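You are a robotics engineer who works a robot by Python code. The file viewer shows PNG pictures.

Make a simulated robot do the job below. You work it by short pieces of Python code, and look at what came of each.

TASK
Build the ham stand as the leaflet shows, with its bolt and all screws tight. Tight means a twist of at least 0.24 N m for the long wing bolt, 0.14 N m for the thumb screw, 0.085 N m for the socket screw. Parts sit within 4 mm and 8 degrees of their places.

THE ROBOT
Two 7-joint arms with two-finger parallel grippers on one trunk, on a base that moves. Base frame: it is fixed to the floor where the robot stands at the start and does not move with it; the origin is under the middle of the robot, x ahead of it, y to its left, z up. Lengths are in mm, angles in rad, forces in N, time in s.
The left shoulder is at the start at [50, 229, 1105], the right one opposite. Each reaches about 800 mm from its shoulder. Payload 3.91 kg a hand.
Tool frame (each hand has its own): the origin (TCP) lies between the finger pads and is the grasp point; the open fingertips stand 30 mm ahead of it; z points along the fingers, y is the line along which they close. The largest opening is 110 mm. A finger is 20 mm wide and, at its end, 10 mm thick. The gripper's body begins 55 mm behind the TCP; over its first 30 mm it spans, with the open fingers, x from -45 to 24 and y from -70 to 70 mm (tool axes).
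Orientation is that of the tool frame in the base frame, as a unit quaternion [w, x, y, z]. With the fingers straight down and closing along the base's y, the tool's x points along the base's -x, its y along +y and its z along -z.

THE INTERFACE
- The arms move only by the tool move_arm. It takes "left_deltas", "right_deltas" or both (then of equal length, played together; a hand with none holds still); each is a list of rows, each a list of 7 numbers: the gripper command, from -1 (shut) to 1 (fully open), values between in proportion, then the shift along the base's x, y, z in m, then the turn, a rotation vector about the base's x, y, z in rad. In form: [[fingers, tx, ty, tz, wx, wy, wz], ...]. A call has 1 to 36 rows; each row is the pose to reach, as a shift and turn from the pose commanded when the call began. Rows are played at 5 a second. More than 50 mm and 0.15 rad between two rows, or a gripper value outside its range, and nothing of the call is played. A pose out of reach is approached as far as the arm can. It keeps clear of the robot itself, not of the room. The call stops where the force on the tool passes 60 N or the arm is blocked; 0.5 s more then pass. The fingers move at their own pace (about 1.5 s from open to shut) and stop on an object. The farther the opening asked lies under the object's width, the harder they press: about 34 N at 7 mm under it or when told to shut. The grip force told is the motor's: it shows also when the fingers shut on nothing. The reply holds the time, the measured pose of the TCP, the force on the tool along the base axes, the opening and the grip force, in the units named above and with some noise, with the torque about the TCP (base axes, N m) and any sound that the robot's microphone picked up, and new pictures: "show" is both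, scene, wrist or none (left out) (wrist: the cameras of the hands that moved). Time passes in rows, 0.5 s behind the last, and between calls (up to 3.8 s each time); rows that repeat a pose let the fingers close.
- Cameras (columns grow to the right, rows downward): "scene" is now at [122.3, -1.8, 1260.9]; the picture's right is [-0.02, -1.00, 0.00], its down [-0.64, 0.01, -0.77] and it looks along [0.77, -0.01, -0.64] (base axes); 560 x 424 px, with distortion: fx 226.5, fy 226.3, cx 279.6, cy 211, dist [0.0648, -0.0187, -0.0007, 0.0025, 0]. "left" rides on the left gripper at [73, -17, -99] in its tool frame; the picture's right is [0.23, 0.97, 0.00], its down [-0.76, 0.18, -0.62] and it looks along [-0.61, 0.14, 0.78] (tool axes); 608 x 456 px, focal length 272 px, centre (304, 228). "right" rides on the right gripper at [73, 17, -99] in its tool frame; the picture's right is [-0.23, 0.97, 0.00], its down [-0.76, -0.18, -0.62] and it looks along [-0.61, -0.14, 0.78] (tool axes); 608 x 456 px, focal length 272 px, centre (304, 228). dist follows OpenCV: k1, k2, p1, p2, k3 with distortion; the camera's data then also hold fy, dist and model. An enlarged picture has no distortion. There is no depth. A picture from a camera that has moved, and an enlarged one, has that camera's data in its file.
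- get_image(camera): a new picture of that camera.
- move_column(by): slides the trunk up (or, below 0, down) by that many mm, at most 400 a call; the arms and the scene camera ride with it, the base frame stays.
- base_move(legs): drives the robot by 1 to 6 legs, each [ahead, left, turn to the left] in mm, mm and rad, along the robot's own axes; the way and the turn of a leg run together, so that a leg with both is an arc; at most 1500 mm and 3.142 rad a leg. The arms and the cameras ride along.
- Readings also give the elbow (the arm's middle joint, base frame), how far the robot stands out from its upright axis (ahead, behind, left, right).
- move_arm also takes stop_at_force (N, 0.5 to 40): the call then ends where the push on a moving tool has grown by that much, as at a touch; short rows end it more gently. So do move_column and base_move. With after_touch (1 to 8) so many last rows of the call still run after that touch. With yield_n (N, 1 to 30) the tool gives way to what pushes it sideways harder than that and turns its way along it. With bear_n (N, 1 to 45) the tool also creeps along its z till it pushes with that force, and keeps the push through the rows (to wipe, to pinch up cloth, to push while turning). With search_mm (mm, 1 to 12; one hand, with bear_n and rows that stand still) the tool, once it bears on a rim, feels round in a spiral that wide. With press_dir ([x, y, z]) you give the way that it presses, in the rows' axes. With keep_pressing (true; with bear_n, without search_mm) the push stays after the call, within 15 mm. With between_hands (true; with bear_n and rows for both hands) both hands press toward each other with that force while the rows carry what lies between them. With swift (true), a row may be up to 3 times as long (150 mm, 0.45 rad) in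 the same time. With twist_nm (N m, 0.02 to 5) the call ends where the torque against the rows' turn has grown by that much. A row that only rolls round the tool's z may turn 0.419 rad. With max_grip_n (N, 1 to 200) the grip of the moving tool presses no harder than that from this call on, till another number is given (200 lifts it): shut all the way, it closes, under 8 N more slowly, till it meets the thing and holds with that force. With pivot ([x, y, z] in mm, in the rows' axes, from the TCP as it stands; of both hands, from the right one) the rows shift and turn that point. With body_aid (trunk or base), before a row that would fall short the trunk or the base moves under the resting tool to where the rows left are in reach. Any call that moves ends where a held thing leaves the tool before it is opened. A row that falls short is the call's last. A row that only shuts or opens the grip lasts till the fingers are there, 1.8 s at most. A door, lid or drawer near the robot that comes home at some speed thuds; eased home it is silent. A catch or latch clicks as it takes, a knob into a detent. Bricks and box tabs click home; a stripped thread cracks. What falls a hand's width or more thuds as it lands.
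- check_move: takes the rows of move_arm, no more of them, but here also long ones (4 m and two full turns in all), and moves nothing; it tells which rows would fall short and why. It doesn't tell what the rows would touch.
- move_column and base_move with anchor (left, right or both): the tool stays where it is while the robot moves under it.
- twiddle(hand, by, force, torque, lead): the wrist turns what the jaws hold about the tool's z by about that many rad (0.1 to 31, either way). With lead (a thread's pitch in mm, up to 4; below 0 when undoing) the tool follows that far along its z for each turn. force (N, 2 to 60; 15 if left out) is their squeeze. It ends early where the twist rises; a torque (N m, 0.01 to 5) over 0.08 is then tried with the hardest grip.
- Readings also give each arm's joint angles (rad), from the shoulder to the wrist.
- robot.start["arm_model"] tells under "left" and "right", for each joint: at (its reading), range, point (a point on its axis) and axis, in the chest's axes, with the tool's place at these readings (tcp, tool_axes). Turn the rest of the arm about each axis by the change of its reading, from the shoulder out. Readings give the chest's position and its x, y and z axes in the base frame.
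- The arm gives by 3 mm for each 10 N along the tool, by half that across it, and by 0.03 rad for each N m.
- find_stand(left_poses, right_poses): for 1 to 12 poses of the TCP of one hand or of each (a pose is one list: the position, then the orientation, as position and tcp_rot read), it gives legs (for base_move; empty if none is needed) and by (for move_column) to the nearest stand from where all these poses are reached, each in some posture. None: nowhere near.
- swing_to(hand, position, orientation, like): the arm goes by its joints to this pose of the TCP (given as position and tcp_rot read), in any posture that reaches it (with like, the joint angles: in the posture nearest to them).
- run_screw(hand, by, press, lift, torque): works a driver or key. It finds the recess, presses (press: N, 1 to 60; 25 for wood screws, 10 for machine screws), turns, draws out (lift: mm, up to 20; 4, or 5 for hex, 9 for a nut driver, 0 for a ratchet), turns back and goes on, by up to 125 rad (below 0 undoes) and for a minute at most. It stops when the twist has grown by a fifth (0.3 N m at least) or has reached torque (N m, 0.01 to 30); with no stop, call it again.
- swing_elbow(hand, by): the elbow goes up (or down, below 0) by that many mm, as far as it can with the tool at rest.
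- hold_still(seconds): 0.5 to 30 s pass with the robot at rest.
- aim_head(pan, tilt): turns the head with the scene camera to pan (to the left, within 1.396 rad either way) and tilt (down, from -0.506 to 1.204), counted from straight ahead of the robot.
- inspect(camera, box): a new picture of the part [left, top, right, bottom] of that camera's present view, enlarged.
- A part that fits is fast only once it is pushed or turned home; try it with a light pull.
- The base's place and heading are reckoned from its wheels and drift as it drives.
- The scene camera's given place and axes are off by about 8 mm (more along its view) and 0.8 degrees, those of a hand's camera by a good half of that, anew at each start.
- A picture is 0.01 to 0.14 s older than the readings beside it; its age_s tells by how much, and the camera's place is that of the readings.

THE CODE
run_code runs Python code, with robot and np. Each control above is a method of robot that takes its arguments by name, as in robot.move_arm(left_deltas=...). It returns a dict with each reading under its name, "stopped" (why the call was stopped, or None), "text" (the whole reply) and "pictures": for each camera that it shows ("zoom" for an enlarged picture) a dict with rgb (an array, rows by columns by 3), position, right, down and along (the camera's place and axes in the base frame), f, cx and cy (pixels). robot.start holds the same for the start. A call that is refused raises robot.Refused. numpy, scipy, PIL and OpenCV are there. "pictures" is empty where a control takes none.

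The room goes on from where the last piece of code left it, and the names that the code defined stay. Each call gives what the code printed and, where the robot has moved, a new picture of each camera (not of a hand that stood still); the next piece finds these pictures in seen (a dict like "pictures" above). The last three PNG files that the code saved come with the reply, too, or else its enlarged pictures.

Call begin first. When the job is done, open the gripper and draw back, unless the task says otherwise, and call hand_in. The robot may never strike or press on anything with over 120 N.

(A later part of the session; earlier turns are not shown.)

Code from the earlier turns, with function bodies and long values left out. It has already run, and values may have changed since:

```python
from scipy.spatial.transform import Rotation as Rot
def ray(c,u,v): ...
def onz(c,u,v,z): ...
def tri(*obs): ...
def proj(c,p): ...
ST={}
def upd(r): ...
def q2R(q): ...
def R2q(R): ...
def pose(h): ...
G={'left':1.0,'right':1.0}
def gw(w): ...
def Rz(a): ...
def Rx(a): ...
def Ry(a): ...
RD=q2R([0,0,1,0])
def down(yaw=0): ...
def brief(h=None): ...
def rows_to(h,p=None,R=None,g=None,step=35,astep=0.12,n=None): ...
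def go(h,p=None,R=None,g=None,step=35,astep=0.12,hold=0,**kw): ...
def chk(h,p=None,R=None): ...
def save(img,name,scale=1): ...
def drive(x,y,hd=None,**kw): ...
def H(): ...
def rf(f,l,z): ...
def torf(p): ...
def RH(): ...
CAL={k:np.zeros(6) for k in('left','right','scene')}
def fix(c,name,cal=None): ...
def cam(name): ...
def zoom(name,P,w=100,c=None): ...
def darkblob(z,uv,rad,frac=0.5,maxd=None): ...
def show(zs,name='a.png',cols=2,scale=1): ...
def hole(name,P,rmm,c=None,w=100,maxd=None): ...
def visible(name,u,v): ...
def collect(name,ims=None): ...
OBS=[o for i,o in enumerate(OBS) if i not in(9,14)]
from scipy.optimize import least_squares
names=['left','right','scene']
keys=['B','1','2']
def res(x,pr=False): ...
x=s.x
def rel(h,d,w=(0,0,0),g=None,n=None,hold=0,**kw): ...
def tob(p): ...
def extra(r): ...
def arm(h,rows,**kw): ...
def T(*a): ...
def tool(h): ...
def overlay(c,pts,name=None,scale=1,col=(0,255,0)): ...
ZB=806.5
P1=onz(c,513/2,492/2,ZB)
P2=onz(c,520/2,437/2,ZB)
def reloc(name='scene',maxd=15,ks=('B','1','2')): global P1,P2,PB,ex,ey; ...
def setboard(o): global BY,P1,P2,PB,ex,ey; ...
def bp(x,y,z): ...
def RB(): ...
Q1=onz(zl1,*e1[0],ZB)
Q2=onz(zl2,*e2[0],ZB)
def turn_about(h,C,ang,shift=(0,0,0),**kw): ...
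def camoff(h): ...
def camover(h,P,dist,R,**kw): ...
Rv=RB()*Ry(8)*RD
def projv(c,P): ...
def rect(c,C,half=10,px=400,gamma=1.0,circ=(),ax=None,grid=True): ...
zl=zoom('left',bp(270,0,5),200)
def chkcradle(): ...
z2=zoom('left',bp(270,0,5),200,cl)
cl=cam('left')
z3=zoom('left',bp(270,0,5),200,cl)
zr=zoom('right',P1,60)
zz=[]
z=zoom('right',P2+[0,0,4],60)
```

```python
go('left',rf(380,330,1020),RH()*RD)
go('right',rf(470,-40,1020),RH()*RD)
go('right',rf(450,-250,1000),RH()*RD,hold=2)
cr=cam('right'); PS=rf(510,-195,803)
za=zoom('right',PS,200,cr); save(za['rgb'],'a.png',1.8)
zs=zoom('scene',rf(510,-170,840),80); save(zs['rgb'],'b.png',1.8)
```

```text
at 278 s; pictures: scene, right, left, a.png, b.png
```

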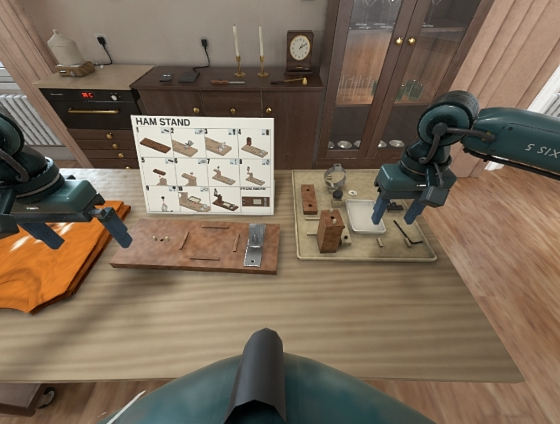

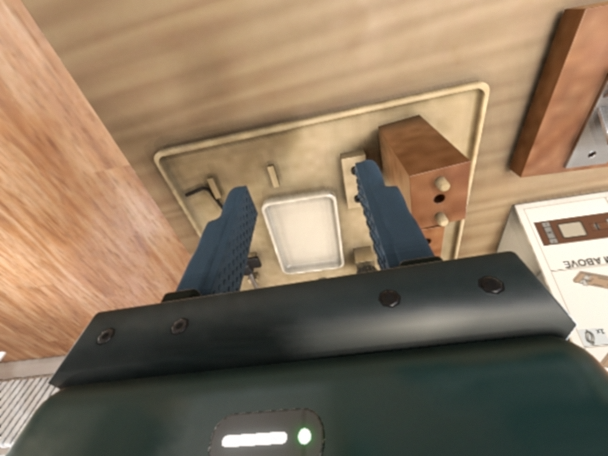

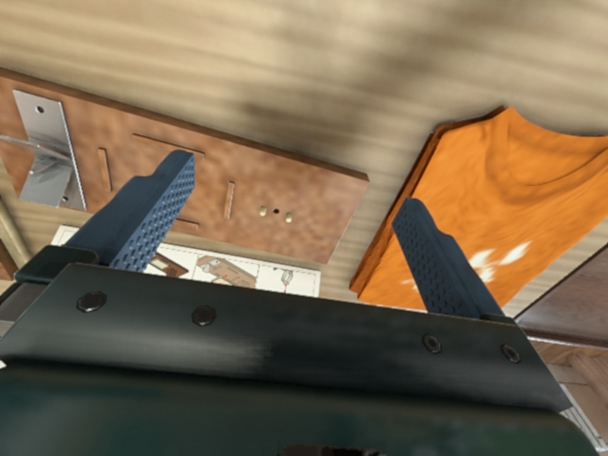

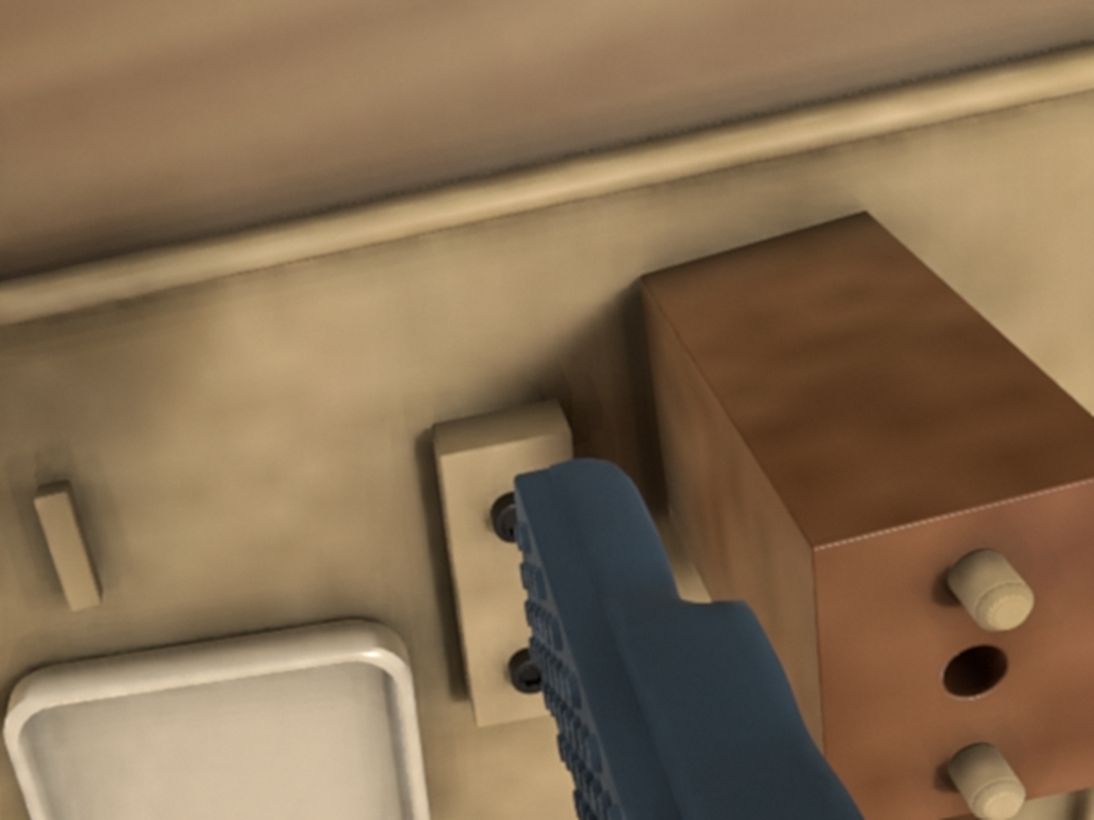

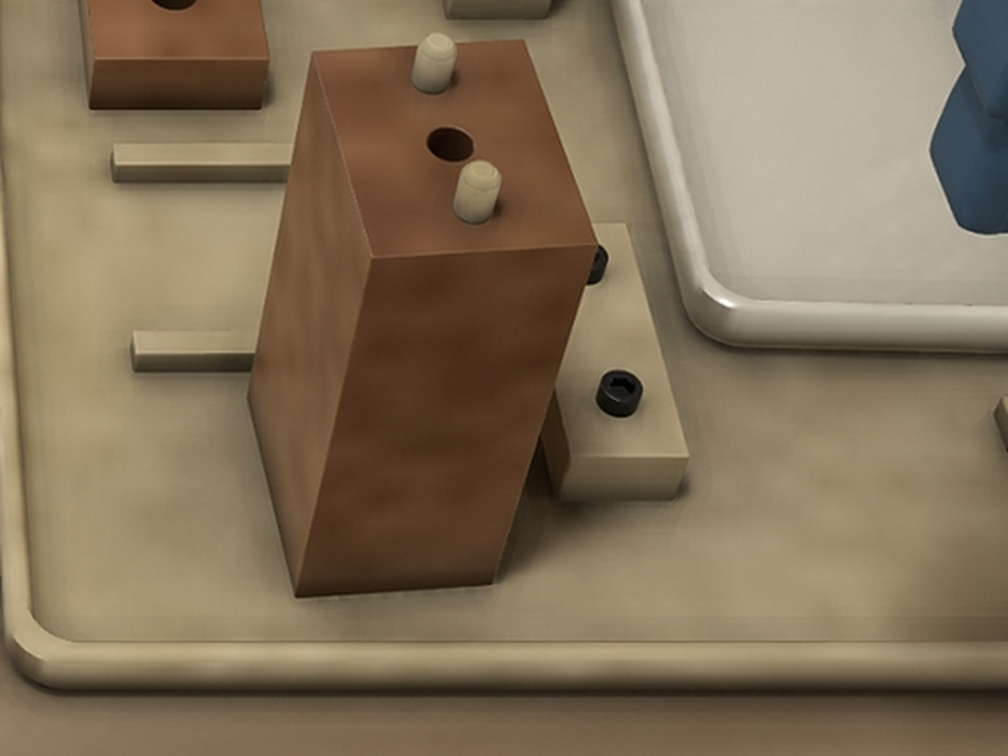

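```python
go('right',rf(490,-190,1000),RH()*RD,g=1,hold=2)
zb=zoom('right',rf(500,-170,850),220); save(zb['rgb'],'a.png',1.8)
```

```text
at 279 s; pictures: scene, right, a.png
```

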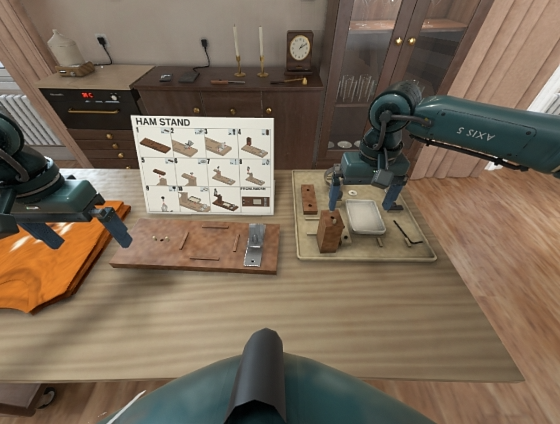

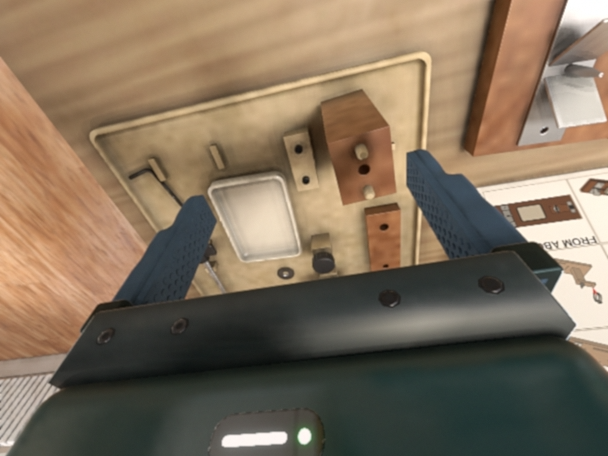

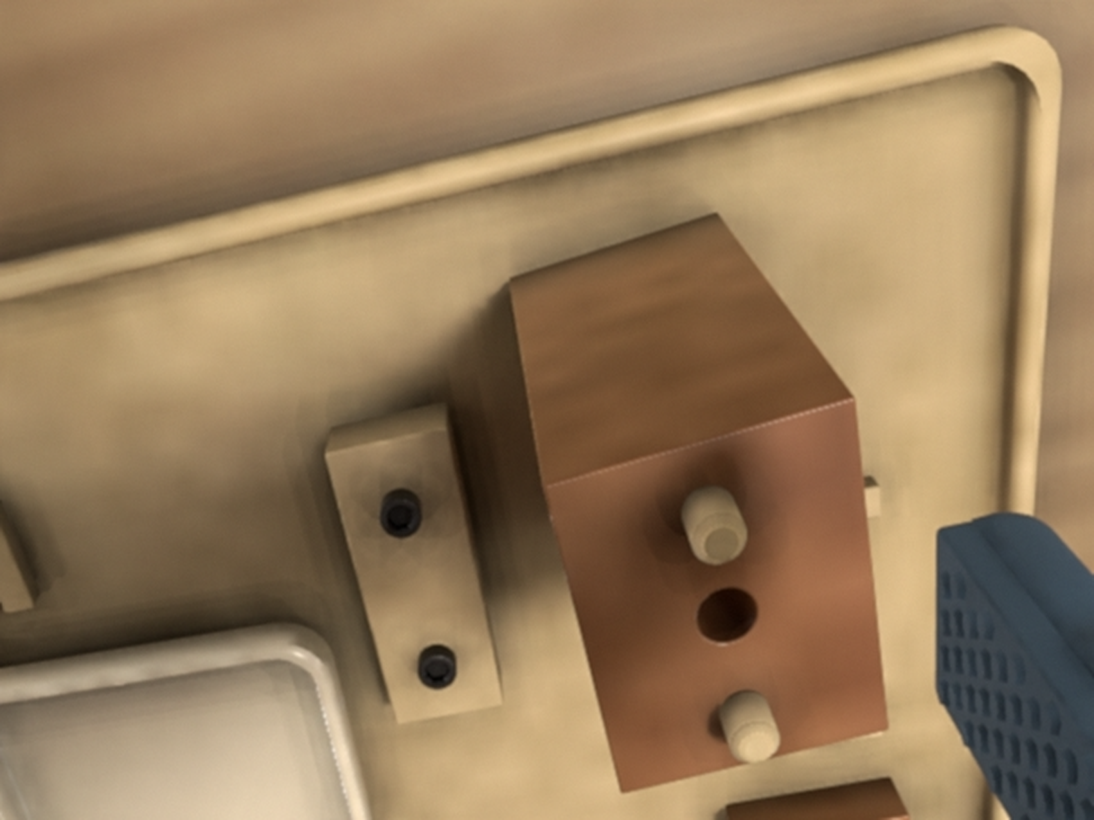

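```python
pts={'phole':[(975,670),(450,144),(727,615)],'tNR':[(815,549),(596,245),(549,488)],'tNL':[None,(372,258),(854,400)],'tFR':[None,(523,41),(623,792)],'tFL':[None,(313,52),(887,728)],
'bNR':[(643,277),(493,583),(511,281)],'bNL':[(866,212),(297,597),(717,214)],'s1':[None,(621,386),(401,518)],'s2':[(530,674),(585,260),(437,671)],'hNR':[(437,455),(689,457),(326,454)],'d1':[(1004,606),(482,172),(722,544)],'d2':[(1000,796),(437,44),(755,742)]}
M={}
for k,o in pts.items():
    p,e=T(*[(c,1.8,uv) for c,uv in zip((za,zs,zb),o) if uv]); M[k]=p; print(k,torf(p),e)
```

```text
phole [ 518.579 -146.941  906.238] [0.666 0.381 0.927]
tNR [ 492.14 -171.3   905.75] [0.745 0.688 0.767]
tNL [ 490.097 -126.759  903.482] [0.003 0.003]
tFR [ 550.59  -168.176  903.409] [0.028 0.028]
tFL [ 547.06  -122.755  903.843] [0.123 0.123]
bNR [ 491.86  -171.602  787.657] [0.927 0.546 0.955]
bNL [ 488.659 -126.642  786.881] [0.786 0.34  0.87 ]
s1 [ 531.527 -205.478  807.897] [0.425 0.425]
s2 [ 571.061 -205.151  807.447] [0.695 0.486 1.068]
hNR [ 514.902 -218.615  803.071] [0.429 0.329 0.724]
d1 [ 501.016 -148.326  916.962] [0.726 0.183 0.874]
d2 [ 536.125 -145.595  916.899] [0.795 0.518 1.058]
at 279 s; pictures: none, as the robot has not moved
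```

```python
R=RH()*Rz(3.7)*RD
pp=M['phole'].copy(); pp[2]=898
go('right',pp+[0,0,70],R,g=gw(75),hold=1); go('right',pp,R,step=20,stop_at_force=6)
rel('right',[0,0,0],g=gw(50)); rel('right',[0,0,0],g=-1,hold=1); brief('right'); zpick=pose('right')[0][2]
rel('right',[0,0,50],n=4,hold=2); brief('right')
save(zoom('scene',pp,110)['rgb'],'a.png',1)
```

```text
right p [896.3   8.9 898.4] z [-0.005 -0.007 -1.   ] y [ 0.223 -0.975  0.005] open 46.0 gf 33.8 F [0.1, -0.2, 0.6] T [0.06, 0.01, 0.02]
right p [895.4   8.6 949.2] z [-0.004 -0.004 -1.   ] y [ 0.226 -0.974  0.004] open 46.0 gf 34.3 F [0.1, 0.0, -1.8] T [-0.01, 0.0, -0.03]
at 285 s; pictures: scene, right, a.png
```

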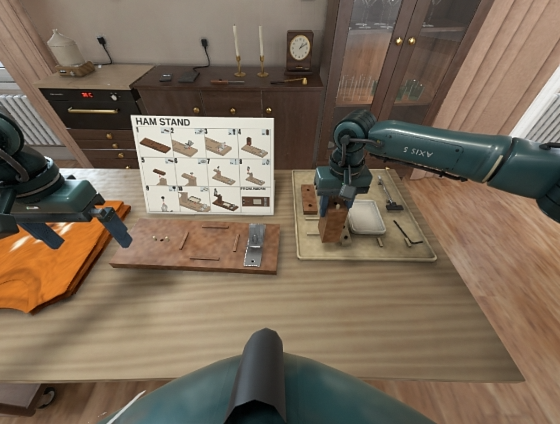

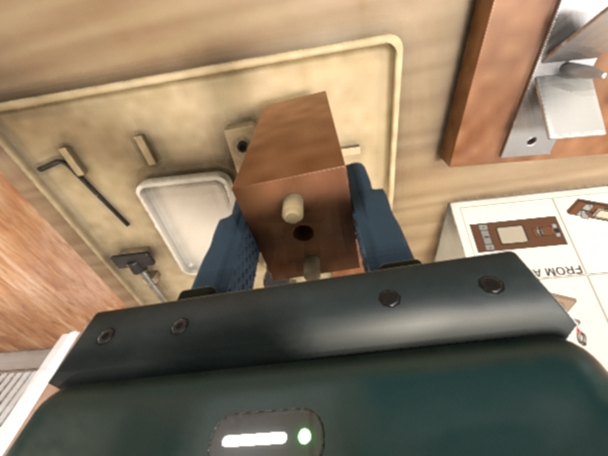

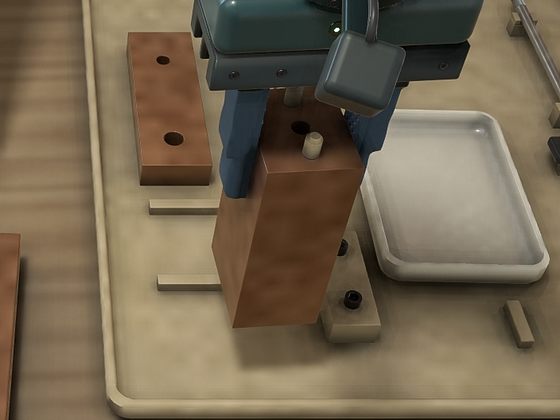

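```python
R=RH()*RD
go('right',rf(335,-290,950),R,hold=1)
rel('right',[0,0,-42],n=3,stop_at_force=8)
r=rel('right',[0,0,-25],n=25,stop_at_force=4); brief('right')
PPARK=pose('right')[0].copy()
rel('right',[0,0,0],g=gw(50),hold=1); rel('right',[0,0,0],g=gw(80),hold=1); rel('right',[0,0,90])
save(zoom('scene',PPARK-[0,0,50],130)['rgb'],'a.png',0.7)
```

```text
>> ["stopped in row 17 (right hand): the force on the tool changed by as much as was asked; the commanded pose now lies on the row's line, as far along as the tool got"]
STOP: stopped in row 17 (right hand): the force on the tool changed by as much as was asked; the commanded pose now lies on the row's line, as far along as the tool got
right p [1055.6  179.7  894.7] z [ 0.002  0.    -1.   ] y [ 0.159 -0.987  0.   ] open 46.0 gf 34.0 F [0.3, 0.4, -2.0] T [0.01, 0.02, 0.02]
STOPPED stopped in row 17 (right hand): the force on the tool changed by as much as was asked; the commanded pose now lies on the row's line, as far along as the tool got
at 296 s; pictures: scene, right, a.png
```

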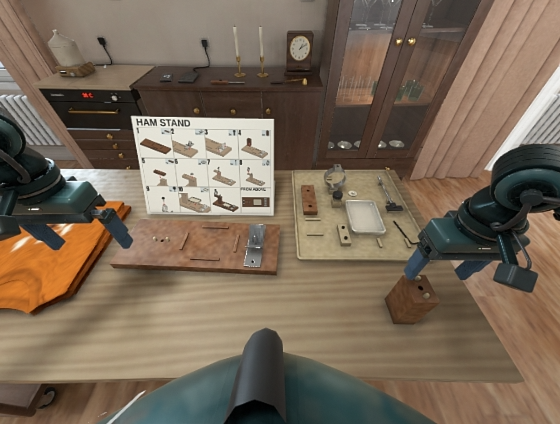

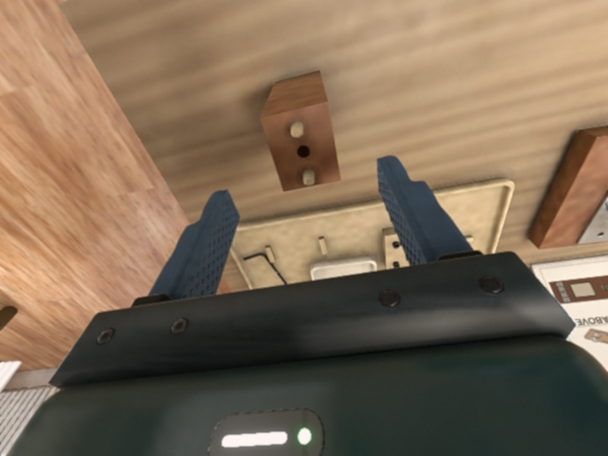

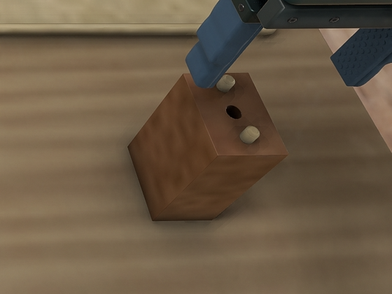

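```python
go('right',rf(450,-200,980),RH()*RD)
out=[]
for h in('right','left'):
    rel(h,[0,0,0],g=gw(10),hold=2)
    c=cam(h); p,R=pose(h); t=tool(h); o=ST[h+'_opening']/2
    z=zoom(h,t([0,0,22]),100,c)
    im=overlay(z,[t([a,b,zz_]) for a in(-10,10) for b in(-o,o) for zz_ in(30,20)]+[t([0,0,30])])
    out.append((255*(im/255)**0.6).astype(np.uint8)); print(ST[h+'_opening'],camoff(h))
show(out)
```

```text
10.5 [  76.148   19.269 -101.522]
10.4 [ 75.134 -14.642 -95.758]
at 301 s; pictures: scene, right, left, a.png
```

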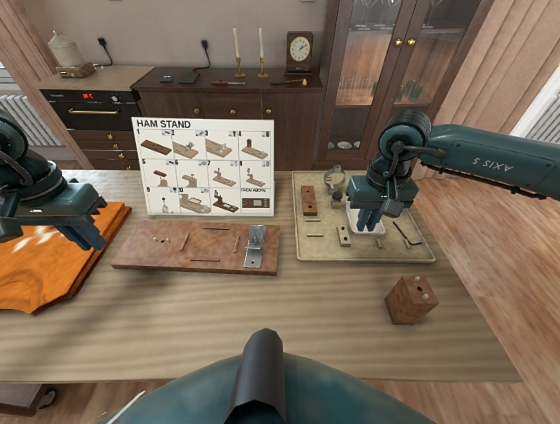

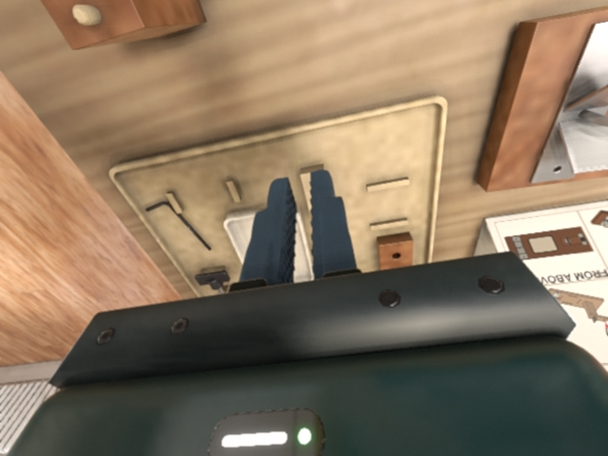

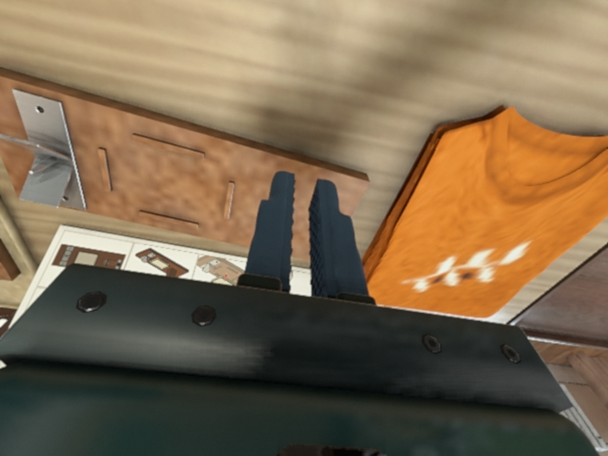

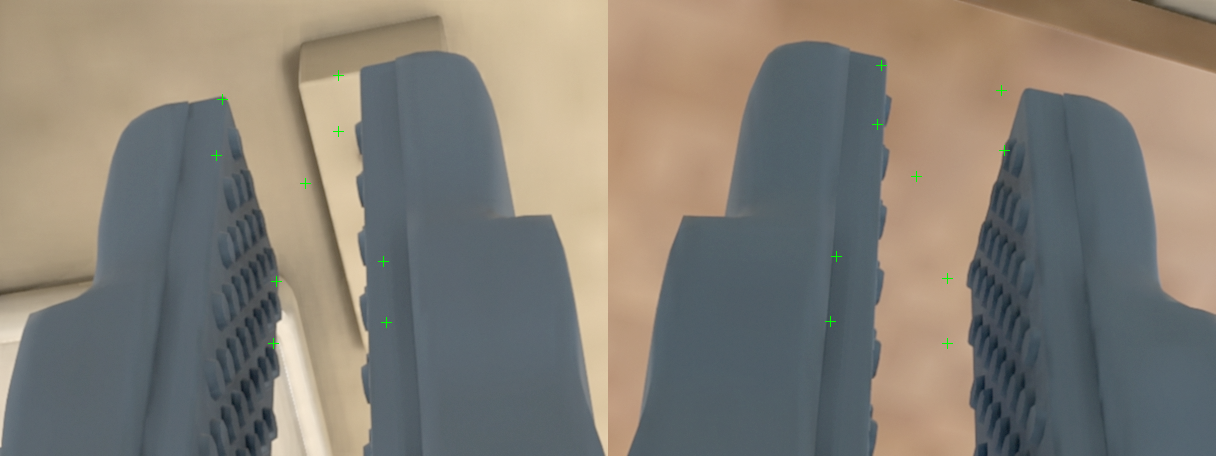

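```python
MS={'left':[],'right':[]}
for i in range(14):
    d=np.array([[1,0,0],[-1,0,0],[0,0,1],[0,0,-1]][i%4])*0.012
    r=upd(robot.move_arm(left_deltas=[[G['left'],*d,0,0,0]]*3,right_deltas=[[G['right'],*d,0,0,0]]*3))
    for h in MS:
        c=robot.get_image(camera=h)['pictures'][h]; p,R=pose(h)
        Mx=np.array([c['right'],c['down'],c['along']]).T
        MS[h].append((R.inv().apply(c['position']-p),R.inv()*Rot.from_matrix(Mx)))
MNT={}
for h in MS:
    ps=np.array([m[0] for m in MS[h]]); Rs=Rot.concatenate([m[1] for m in MS[h]]); Rm=Rs.mean()
    print(h,ps.mean(0),ps.std(0),(Rs*Rm.inv()).as_rotvec().std(0)*1000); print(Rm.as_matrix().T)
    MNT[h]=(ps.mean(0),Rm)
FZ={}
for w in(110,58,10):
    upd(robot.move_arm(left_deltas=[[gw(w),0,0,0,0,0,0]]*2,right_deltas=[[gw(w),0,0,0,0,0,0]]*2)); G['left']=G['right']=gw(w)
    upd(robot.hold_still(seconds=1))
    for h in MS:
        c=cam(h); t=tool(h); o=ST[h+'_opening']/2
        for s in(-1,1):
            z=zoom(h,t([10,s*(o+1),30]),60,c); FZ[h,w,s]=(z,o)
ims=[]
for h in MS:
    for w in(110,58,10):
        for s in(-1,1):
            z=FZ[h,w,s][0]; ims.append((255*(z['rgb'][128:328,204:404]/255)**0.6).astype(np.uint8))
show(ims,cols=6)
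```

```text
left [ 72.854 -16.337 -98.964] [0.814 0.831 0.796] [0.832 0.907 0.793]
[[ 0.228  0.974  0.002]
 [-0.762  0.18  -0.622]
 [-0.606  0.14   0.783]]
right [ 74.321  16.953 -98.396] [1.083 0.723 0.474] [0.781 0.96  1.442]
[[-0.227  0.974  0.   ]
 [-0.76  -0.177 -0.625]
 [-0.609 -0.142  0.781]]
at 319 s; pictures: scene, a.png
```

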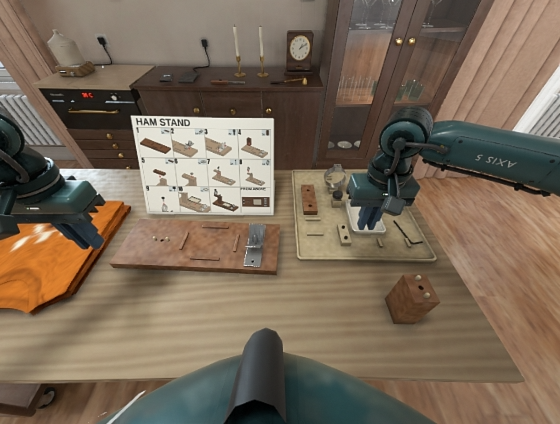

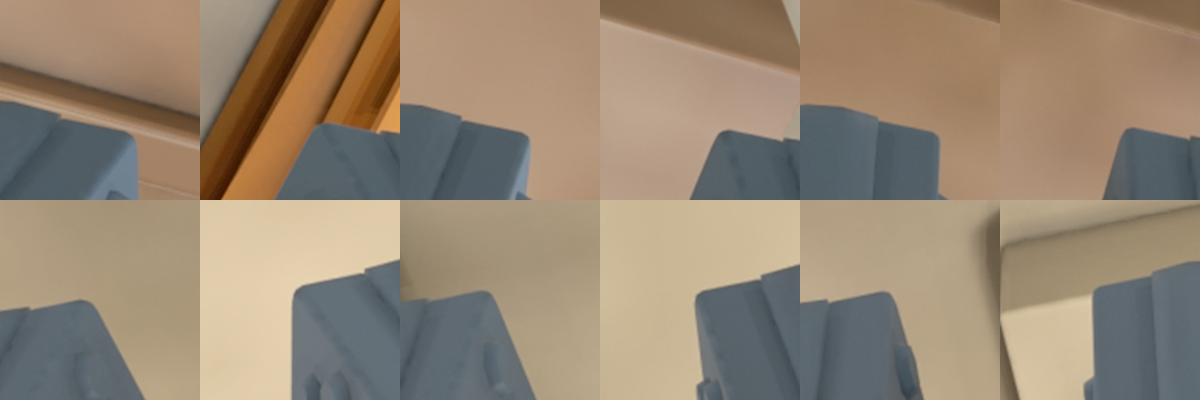

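```python
picks={('left',110,-1):(135,132),('left',110,1):(118,123),('left',58,-1):(129,133),('left',58,1):(121,129),('left',10,-1):(138,132),('left',10,1):(126,126),
('right',110,-1):(90,98),('right',110,1):(94,88),('right',58,-1):(90,90),('right',58,1):(96,93),('right',10,-1):(90,90),('right',10,1):(93,89)}
def nominal(h):
    s=1 if h=='right' else -1
    al=np.array([-0.6078,-0.1412*s,0.7815]); al/=np.linalg.norm(al); rt=np.array([al[1],-al[0],0])*1.0; rt/=np.linalg.norm(rt)
    if rt[1]<0: rt=-rt
    return dict(position=np.array([73.3,17.0*s,-98.8]),right=rt,down=np.cross(al,rt),along=al)
print(nominal('left'),nominal('right'))
def tcam(z,h,cal=None):
    d=dict(nominal(h)); d.update(f=z['f'],cx=z['cx'],cy=z['cy'],rgb=z.get('rgb')); return fix(d,h,cal)
def res2(x,pr=False):
    cal={n:x[6*i:6*i+6]*[1,1,1,.01,.01,.01] for i,n in enumerate(names)}
    P={k:np.r_[x[18+2*i:20+2*i],x[24]] for i,k in enumerate(keys)}
    out=[]
    for n,k,raw,uv,d in OBS:
        c=fix(raw,n,cal[n]); dep=(P[k]-c['position'])@c['along']
        e=(proj(c,P[k])-uv)*dep/c['f']; out+=list(e/(0.7 if n!='scene' else 0.4))
    for (h,w,s),uv in picks.items():
        c=tcam(FZ[h,w,s][0],h,cal[h]); Pt=np.array([x[25],s*(w/2+x[26]),x[27]]); dep=(Pt-c['position'])@c['along']
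        e=(proj(c,Pt)-np.array(uv)-[204,128])*dep/c['f']; out+=list(e/0.12)
        if pr: print(h,w,s,e)
    out+=list(x[:18]/np.array([3,3,3,.5,.5,.5]*2+[7,7,9,1,1,1]))+[(x[25]-10)/0.4,(x[26]-0.7)/0.5,(x[27]-30.3)/0.5]
    return np.array(out)
s=least_squares(res2,np.r_[x,10,0.8,30],loss='soft_l1'); x2=s.x; res2(x2,True)
sd=np.sqrt(np.diag(np.linalg.inv(s.jac.T@s.jac)))
print(x2[:18].reshape(3,6)); print(sd[:18].reshape(3,6)); print(x2[18:],sd[18:], s.cost)
```

```text
{'position': array([ 73.3, -17. , -98.8]), 'right': array([0.226, 0.974, 0.   ]), 'down': array([-0.761,  0.177, -0.624]), 'along': array([-0.608,  0.141,  0.781])} {'position': array([ 73.3,  17. , -98.8]), 'right': array([-0.226,  0.974,  0.   ]), 'down': array([-0.761, -0.177, -0.624]), 'along': array([-0.608, -0.141,  0.781])}
left 110 -1 [-0.007 -0.041]
left 110 1 [0.063 0.008]
left 58 -1 [0.2   0.033]
left 58 1 [-0.253 -0.027]
left 10 -1 [-0.17   0.015]
left 10 1 [0.059 0.032]
right 110 -1 [-0.214 -0.034]
right 110 1 [0.079 0.043]
right 58 -1 [ 0.266 -0.151]
right 58 1 [-0.386  0.105]
right 10 -1 [-0.042  0.01 ]
right 10 1 [ 0.069 -0.044]
[[ 1.137 -2.341  2.35  -0.018 -0.032  0.039]
 [ 0.204 -0.864 -2.752 -0.2    0.232 -0.461]
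 [ 6.69  -6.683 -2.476  0.096  0.639  0.532]]
[[0.33  0.637 0.504 0.28  0.195 0.124]
 [0.301 0.624 0.529 0.256 0.165 0.123]
 [1.591 1.763 0.581 0.267 0.229 0.076]]
[ 948.215 -478.677  983.447 -204.333  867.878 -214.132  806.206    9.771    0.608   30.087] [0.326 0.286 0.345 0.27  0.403 0.296 0.62  0.319 0.082 0.492] 45.2496596584391
at 319 s; pictures: none, as the robot has not moved
```

```python
for i,n in enumerate(names): CAL[n]=x2[6*i:6*i+6]*[1,1,1,.01,.01,.01]
def hz(h,P=None,w=80,tp=None):
    """zoom of hand camera, placed by the TCP reading and the fixed mount"""
    p,R=pose(h)
    base=tcam(dict(f=272.,cx=304.,cy=228.),h)
    Pt=np.array(tp,float) if tp is not None else R.inv().apply(np.array(P)-p)
    u,v=proj(base,Pt); hh=w*.75; u=np.clip(u,w/2,608-w/2); v=np.clip(v,hh/2,456-hh/2)
    raw=robot.inspect(camera=h,box=[int(round(u-w/2)),int(round(v-hh/2)),int(round(u+w/2)),int(round(v+hh/2))])['pictures']['zoom']
    t=tcam(raw,h); z=dict(t); z['tool']=t; z['p']=p; z['R']=R
    z['position']=p+R.apply(t['position'])
    for k in('right','down','along'): z[k]=R.apply(t[k])
    z['alt']=fix(raw,h)['position']-z['position']
    return z
def taxes(h):
    p,R=pose(h); a=R.apply([0,-1,0]); a[2]=0; a/=np.linalg.norm(a); return a,np.cross([0,0,1],a)
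def under(h,Z):
    p,R=pose(h); zt=R.apply([0,0,1]); return p+zt*(Z-p[2])/zt[2]
S1=M['s1'].copy(); S2=M['s2'].copy(); ZS=807.6
go('right',np.r_[S1[:2],ZS+30+40],RH()*RD,g=gw(20),hold=1); go('right',np.r_[S1[:2],ZS+30+8],RH()*RD,hold=3); brief('right')
z=hz('right',S1,80); print(z['alt'])
show([(255*(z['rgb']/255)**0.6).astype(np.uint8),rect(z,under('right',ZS),10,456,0.5,[(0,0,4.25)],taxes('right'))])
```

```text
right p [874.   63.6 846.9] z [-0.002 -0.    -1.   ] y [ 0.159 -0.987 -0.   ] open 20.4 gf 0.0 F [0.1, 0.1, 0.1] T [0.0, -0.02, 0.02]
[-0.272  0.174  0.452]
at 321 s; pictures: scene, right, a.png
```

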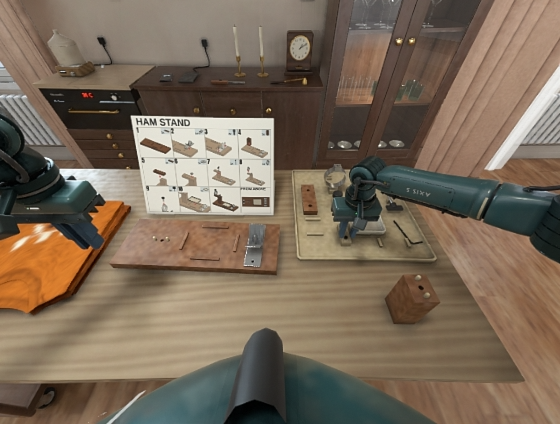

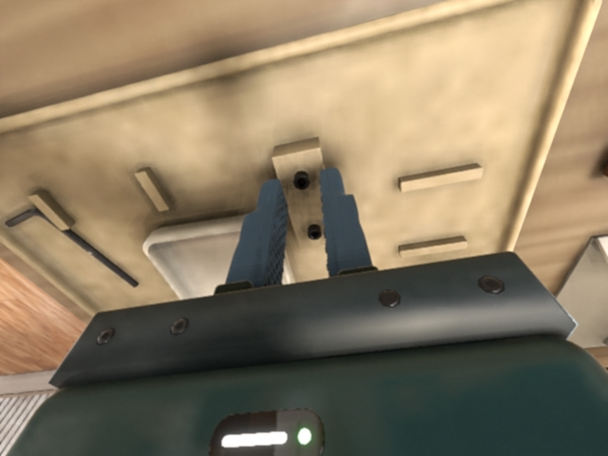

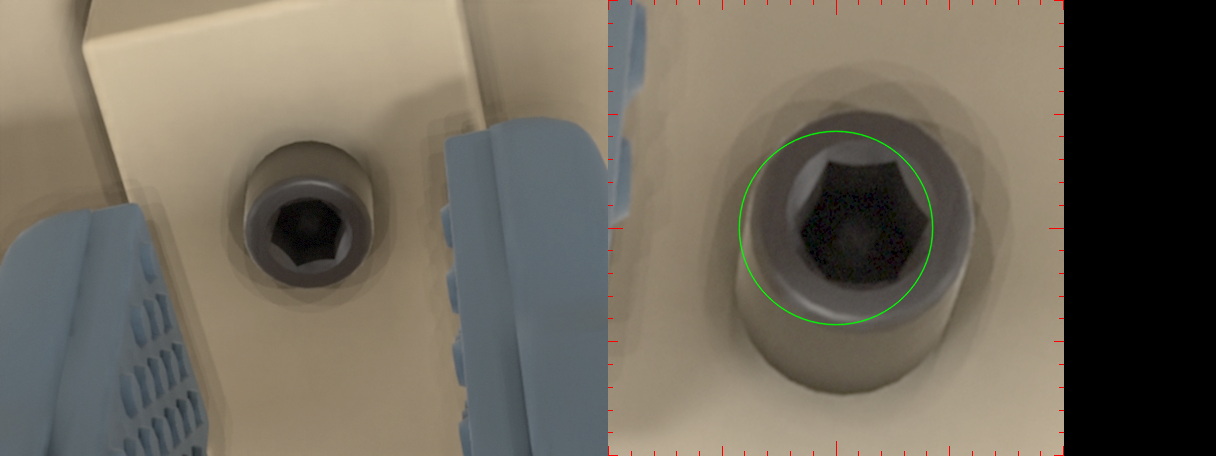

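```python
a,b=taxes('right'); rel('right',1.1*a+0.3*b+[0,0,-8],n=2,stop_at_force=4)
r=rel('right',[0,0,-10],n=20,stop_at_force=3); brief('right')
rel('right',[0,0,0.8],hold=2); brief('right')
z=hz('right',tp=[0,0,25],w=80)
show([(255*(z['rgb']/255)**0.6).astype(np.uint8),rect(z,tool('right')([0,0,24.9]),10,456,0.5,[(0,0,5)],taxes('right'))])
```

```text
>> ["stopped in row 15 (right hand): the force on the tool changed by as much as was asked; the commanded pose now lies on the row's line, as far along as the tool got"]
STOP: stopped in row 15 (right hand): the force on the tool changed by as much as was asked; the commanded pose now lies on the row's line, as far along as the tool got
right p [873.7  66.3 833.7] z [-0.002 -0.    -1.   ] y [ 0.159 -0.987 -0.   ] open 20.4 gf 0.0 F [-0.1, 0.1, 0.2] T [0.0, 0.02, -0.02]
STOPPED stopped in row 15 (right hand): the force on the tool changed by as much as was asked; the commanded pose now lies on the row's line, as far along as the tool got
right p [873.6  66.4 833.7] z [-0.002 -0.    -1.   ] y [ 0.159 -0.987 -0.   ] open 20.3 gf 0.1 F [-0.5, -0.4, 1.2] T [0.02, -0.01, -0.01]
at 326 s; pictures: scene, right, a.png
```

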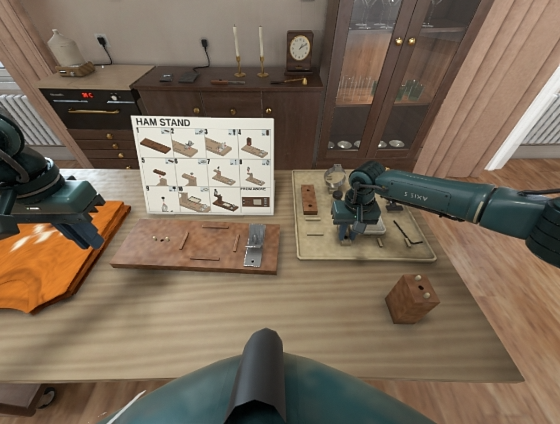

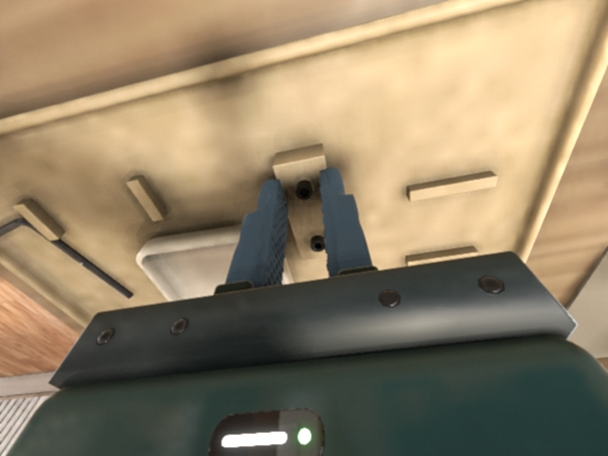

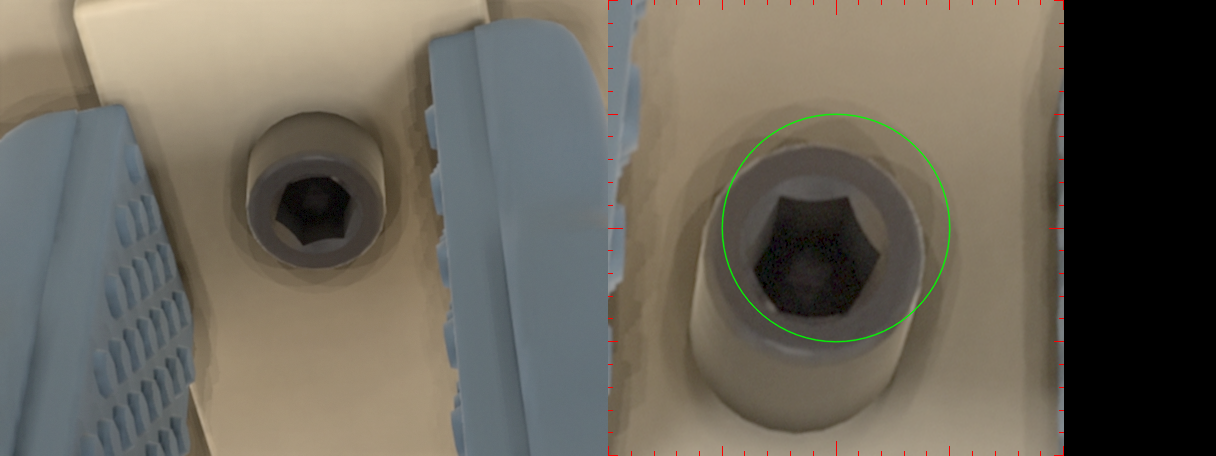

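```python
rel('right',-0.9*a-0.9*b,hold=2)
z0=hz('right',tp=[0,0,25],w=80)
rel('right',[0,0,0],g=gw(13),hold=1); rel('right',[0,0,0],g=-1,hold=2); brief('right')
z1=hz('right',tp=[0,0,25],w=80)
rel('right',[0,0,35],n=10,hold=2,stop_at_force=10); brief('right')
z2=hz('right',tp=[0,0,30],w=80)
def gam(z,g=0.6): return (255*((z['rgb'] if isinstance(z,dict) else z)/255)**g).astype(np.uint8)
def trect(z,zt,half=10,px=456,g=0.5,circ=(),c0=(0,0)):
    return rect(z['tool'],[c0[0],c0[1],zt],half,px,g,circ,(np.array([0,-1.,0]),np.array([-1.,0,0])))
show([trect(z0,25.4,10,400,circ=[(0,0,5)]),trect(z1,25.4,10,400,circ=[(0,0,5)]),trect(z2,25.4,10,400,circ=[(0,0,5)]),gam(z2)[:400,104:504],gam(zoom('scene',tool('right')([0,0,35]),50))[10:410,80:480]],cols=3)
```

```text
right p [873.9  64.1 833.7] z [-0.002 -0.    -1.   ] y [ 0.159 -0.987 -0.   ] open 8.6 gf 34.0 F [0.1, 0.8, 0.9] T [-0.01, 0.01, 0.0]
right p [875.   64.3 870.9] z [-0.002 -0.    -1.   ] y [ 0.159 -0.987 -0.   ] open 8.6 gf 34.5 F [0.0, -0.2, -1.2] T [-0.02, -0.03, 0.01]
at 331 s; pictures: scene, right, a.png
```

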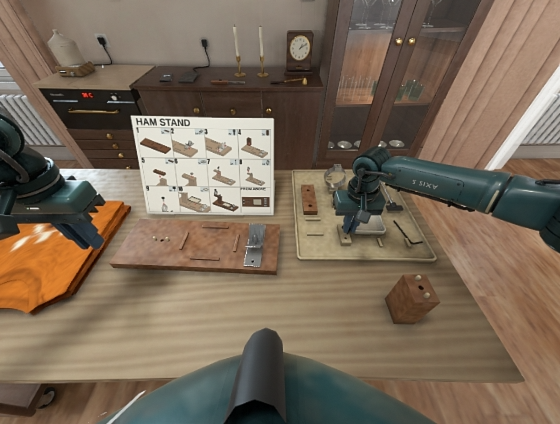

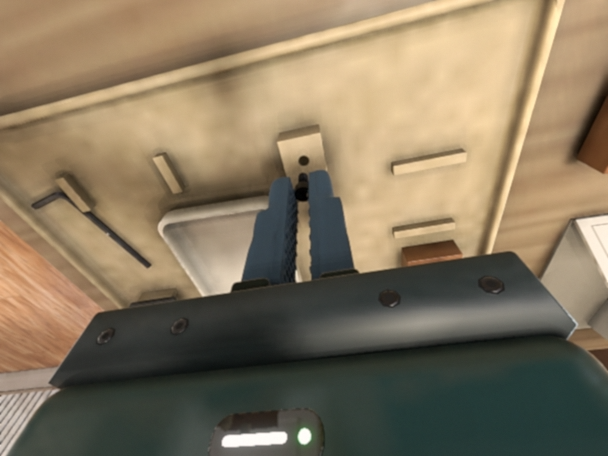

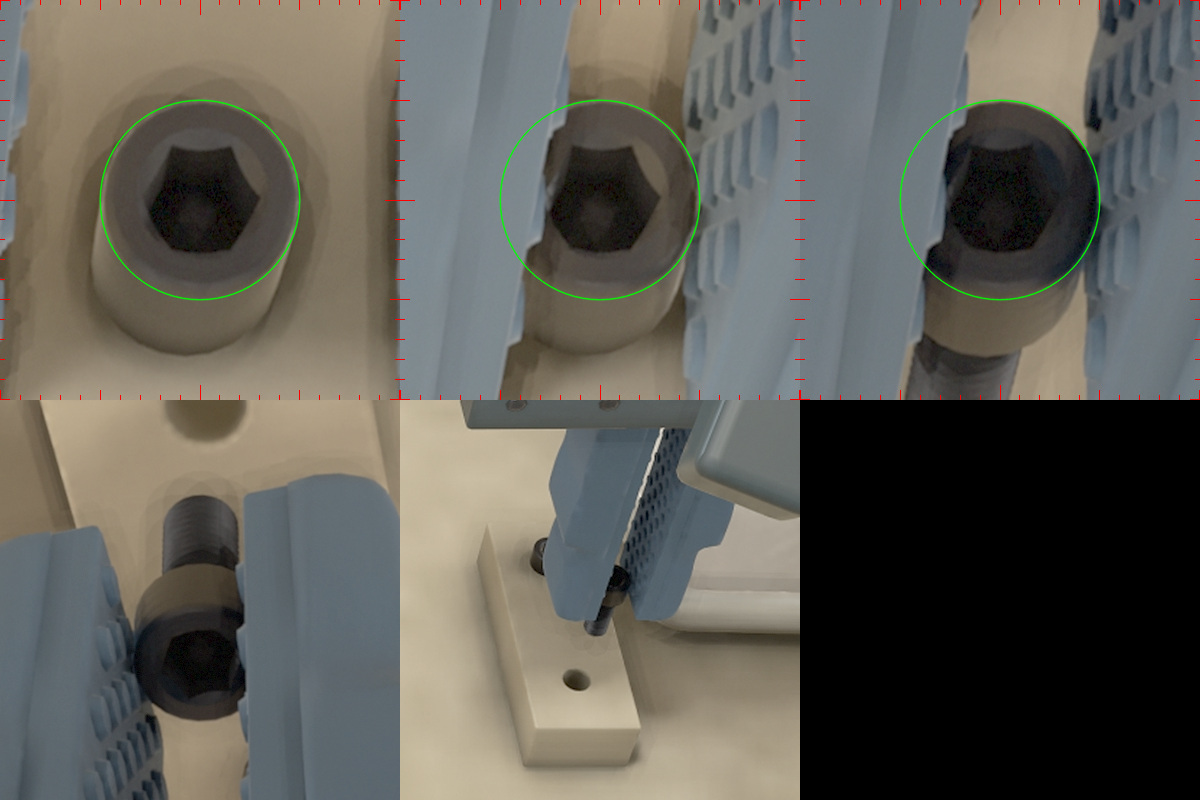

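```python
o,d=ray(z2['tool'],304,95); print('tip edge',o+d*(2.8-o[0])/d[0])
TIP=47.4; ZP=ZB+4.5
R=RB()*RD
go('right',np.r_[pose('right')[0][:2],930]); go('right',np.r_[P1[:2],930],R)
go('right',np.r_[P1[:2],ZP+TIP+12],R,hold=2,step=25); brief('right')
z=hz('right',tp=[0,0,TIP+8],w=80); zt=pose('right')[0][2]-ZP
show([gam(z),trect(z,zt,10,456,0.7,[(0,0,4.3)])])
```

```text
tip edge [ 2.8    0.451 45.362]
right p [ 998.6 -186.5  871.1] z [-0.002  0.004 -1.   ] y [ 0.092 -0.996 -0.004] open 8.6 gf 33.7 F [-0.1, 0.4, 0.4] T [0.04, -0.02, 0.02]
at 335 s; pictures: scene, right, a.png
```

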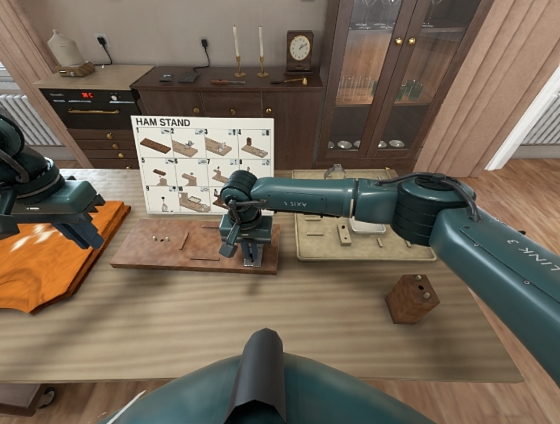

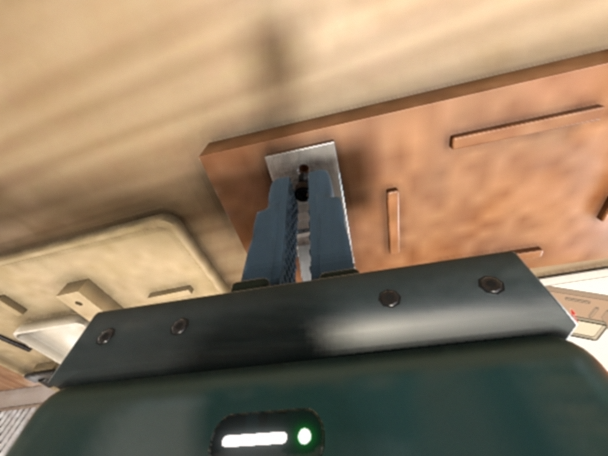

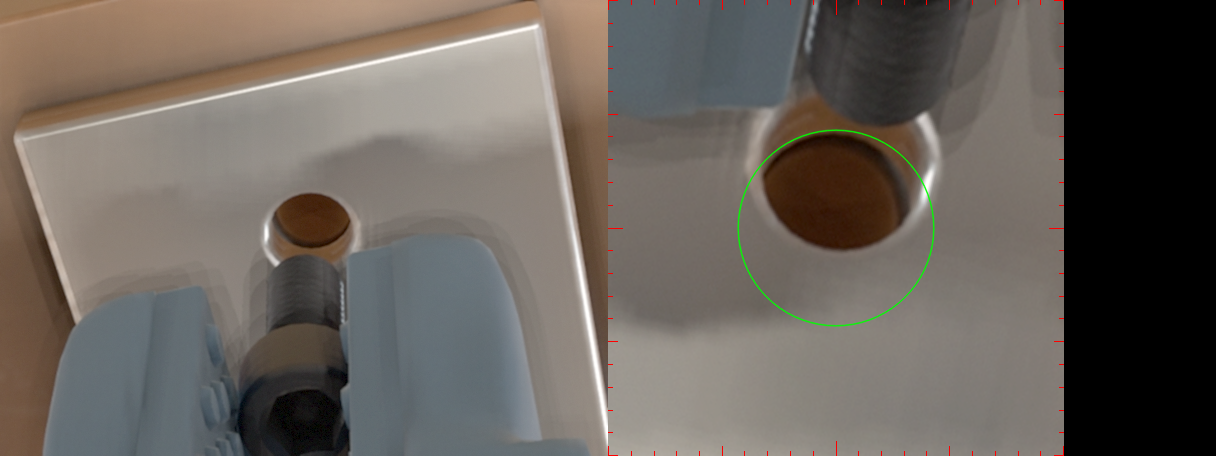

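```python
a,b=taxes('right'); rel('right',0.3*a+2.4*b+[0,0,-8],n=3,hold=1)
pl=bp(150,10,95); Rl=RB()*Rz(-5)*Rx(-55)*RD
go('left',bp(60,-10,170),RB()*Rx(-30)*RD,g=1); go('left',pl,Rl,hold=2); brief()
zl=hz('left',P1+[0,0,10],80); z=hz('right',tp=[0,0,TIP+3],w=80); zt=pose('right')[0][2]-ZP-1
show([gam(zl,0.8),trect(z,zt,10,456,0.7,[(0,0,4.3)])]); print(tob(zl['position']))
```

```text
>> ['left hand out of reach, approached as far as the arm can: row 4 (row 4: joint 7 at its end (1 is at the shoulder); short by 9.0 mm and 0.035 rad)']
left p [ 944.2 -319.5  905. ] z [-0.017  0.799 -0.601] y [ 0.016 -0.601 -0.799] open 110.0 gf 0.1 F [-0.3, 0.2, 0.6] T [0.0, 0.01, 0.02]
right p [ 995.7 -184.7  861.9] z [-0.002  0.006 -1.   ] y [ 0.09  -0.996 -0.006] open 8.6 gf 33.8 F [0.5, -0.1, 1.0] T [0.08, -0.01, 0.02]
[ 71.304 -61.144 168.841]
at 339 s; pictures: scene, right, left, a.png
```

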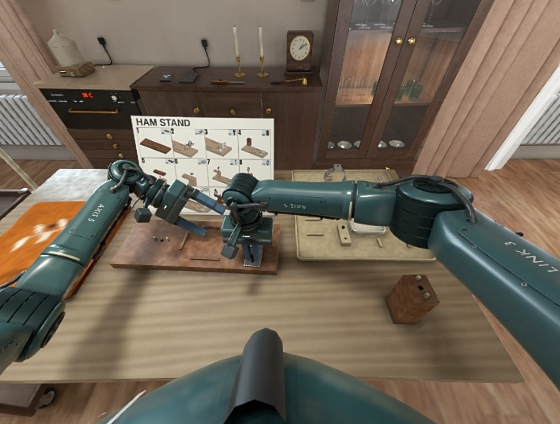

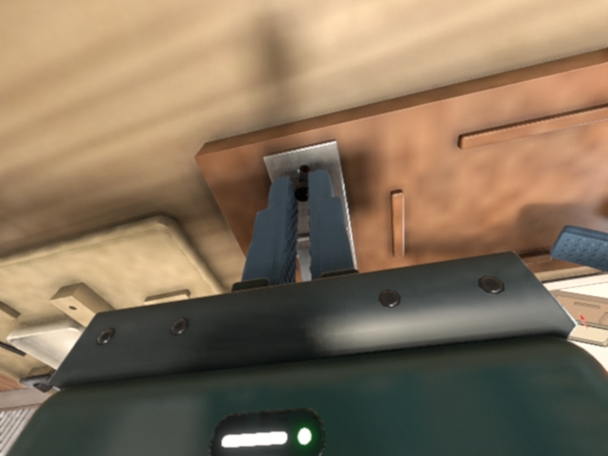

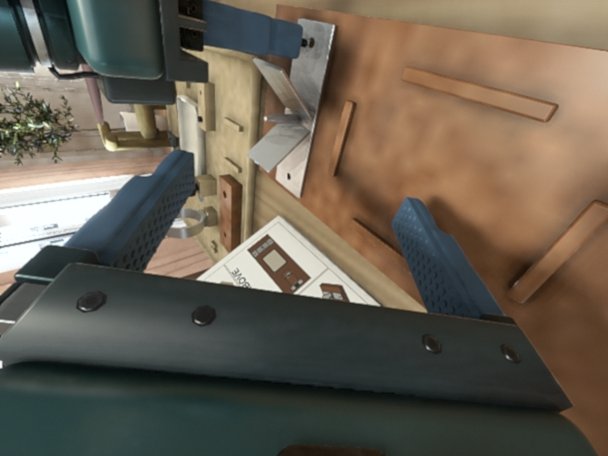

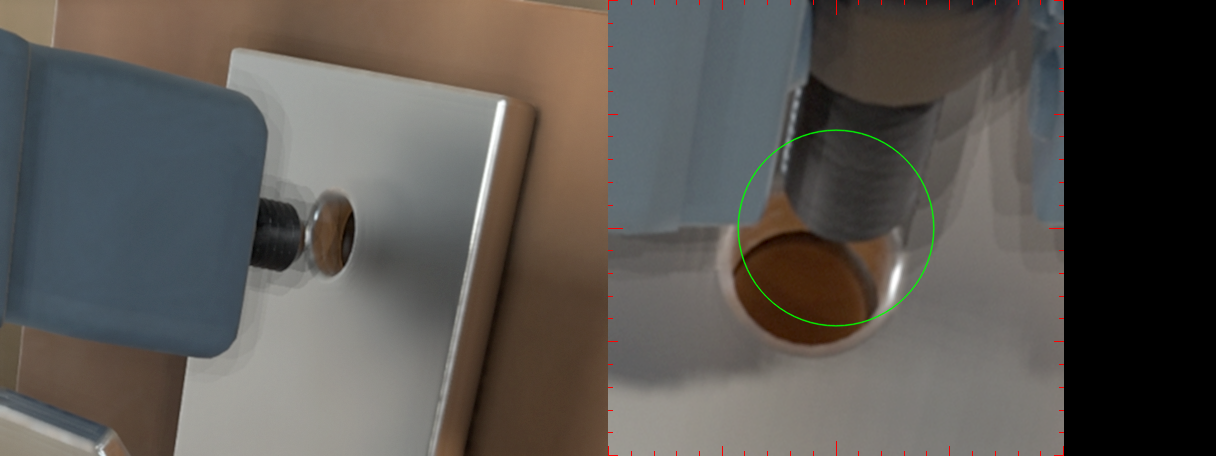

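```python
rel('right',-0.9*a-0.9*b,hold=1)
r=rel('right',[0,0,-20],n=25,stop_at_force=4); brief('right')
zl=hz('left',P1+[0,0,10],80); z=hz('right',tp=[0,0,35],w=80)
show([gam(zl,0.8),gam(z,0.7)])
```

```text
>> ["stopped in row 21 (right hand): the force on the tool changed by as much as was asked; the commanded pose now lies on the row's line, as far along as the tool got"]
STOP: stopped in row 21 (right hand): the force on the tool changed by as much as was asked; the commanded pose now lies on the row's line, as far along as the tool got
right p [ 998.  -186.2  846.4] z [-0.002  0.004 -1.   ] y [ 0.09  -0.996 -0.004] open 8.6 gf 33.9 F [-0.5, 0.6, 0.1] T [-0.02, 0.0, 0.04]
STOPPED stopped in row 21 (right hand): the force on the tool changed by as much as was asked; the commanded pose now lies on the row's line, as far along as the tool got
at 344 s; pictures: scene, right, a.png
```

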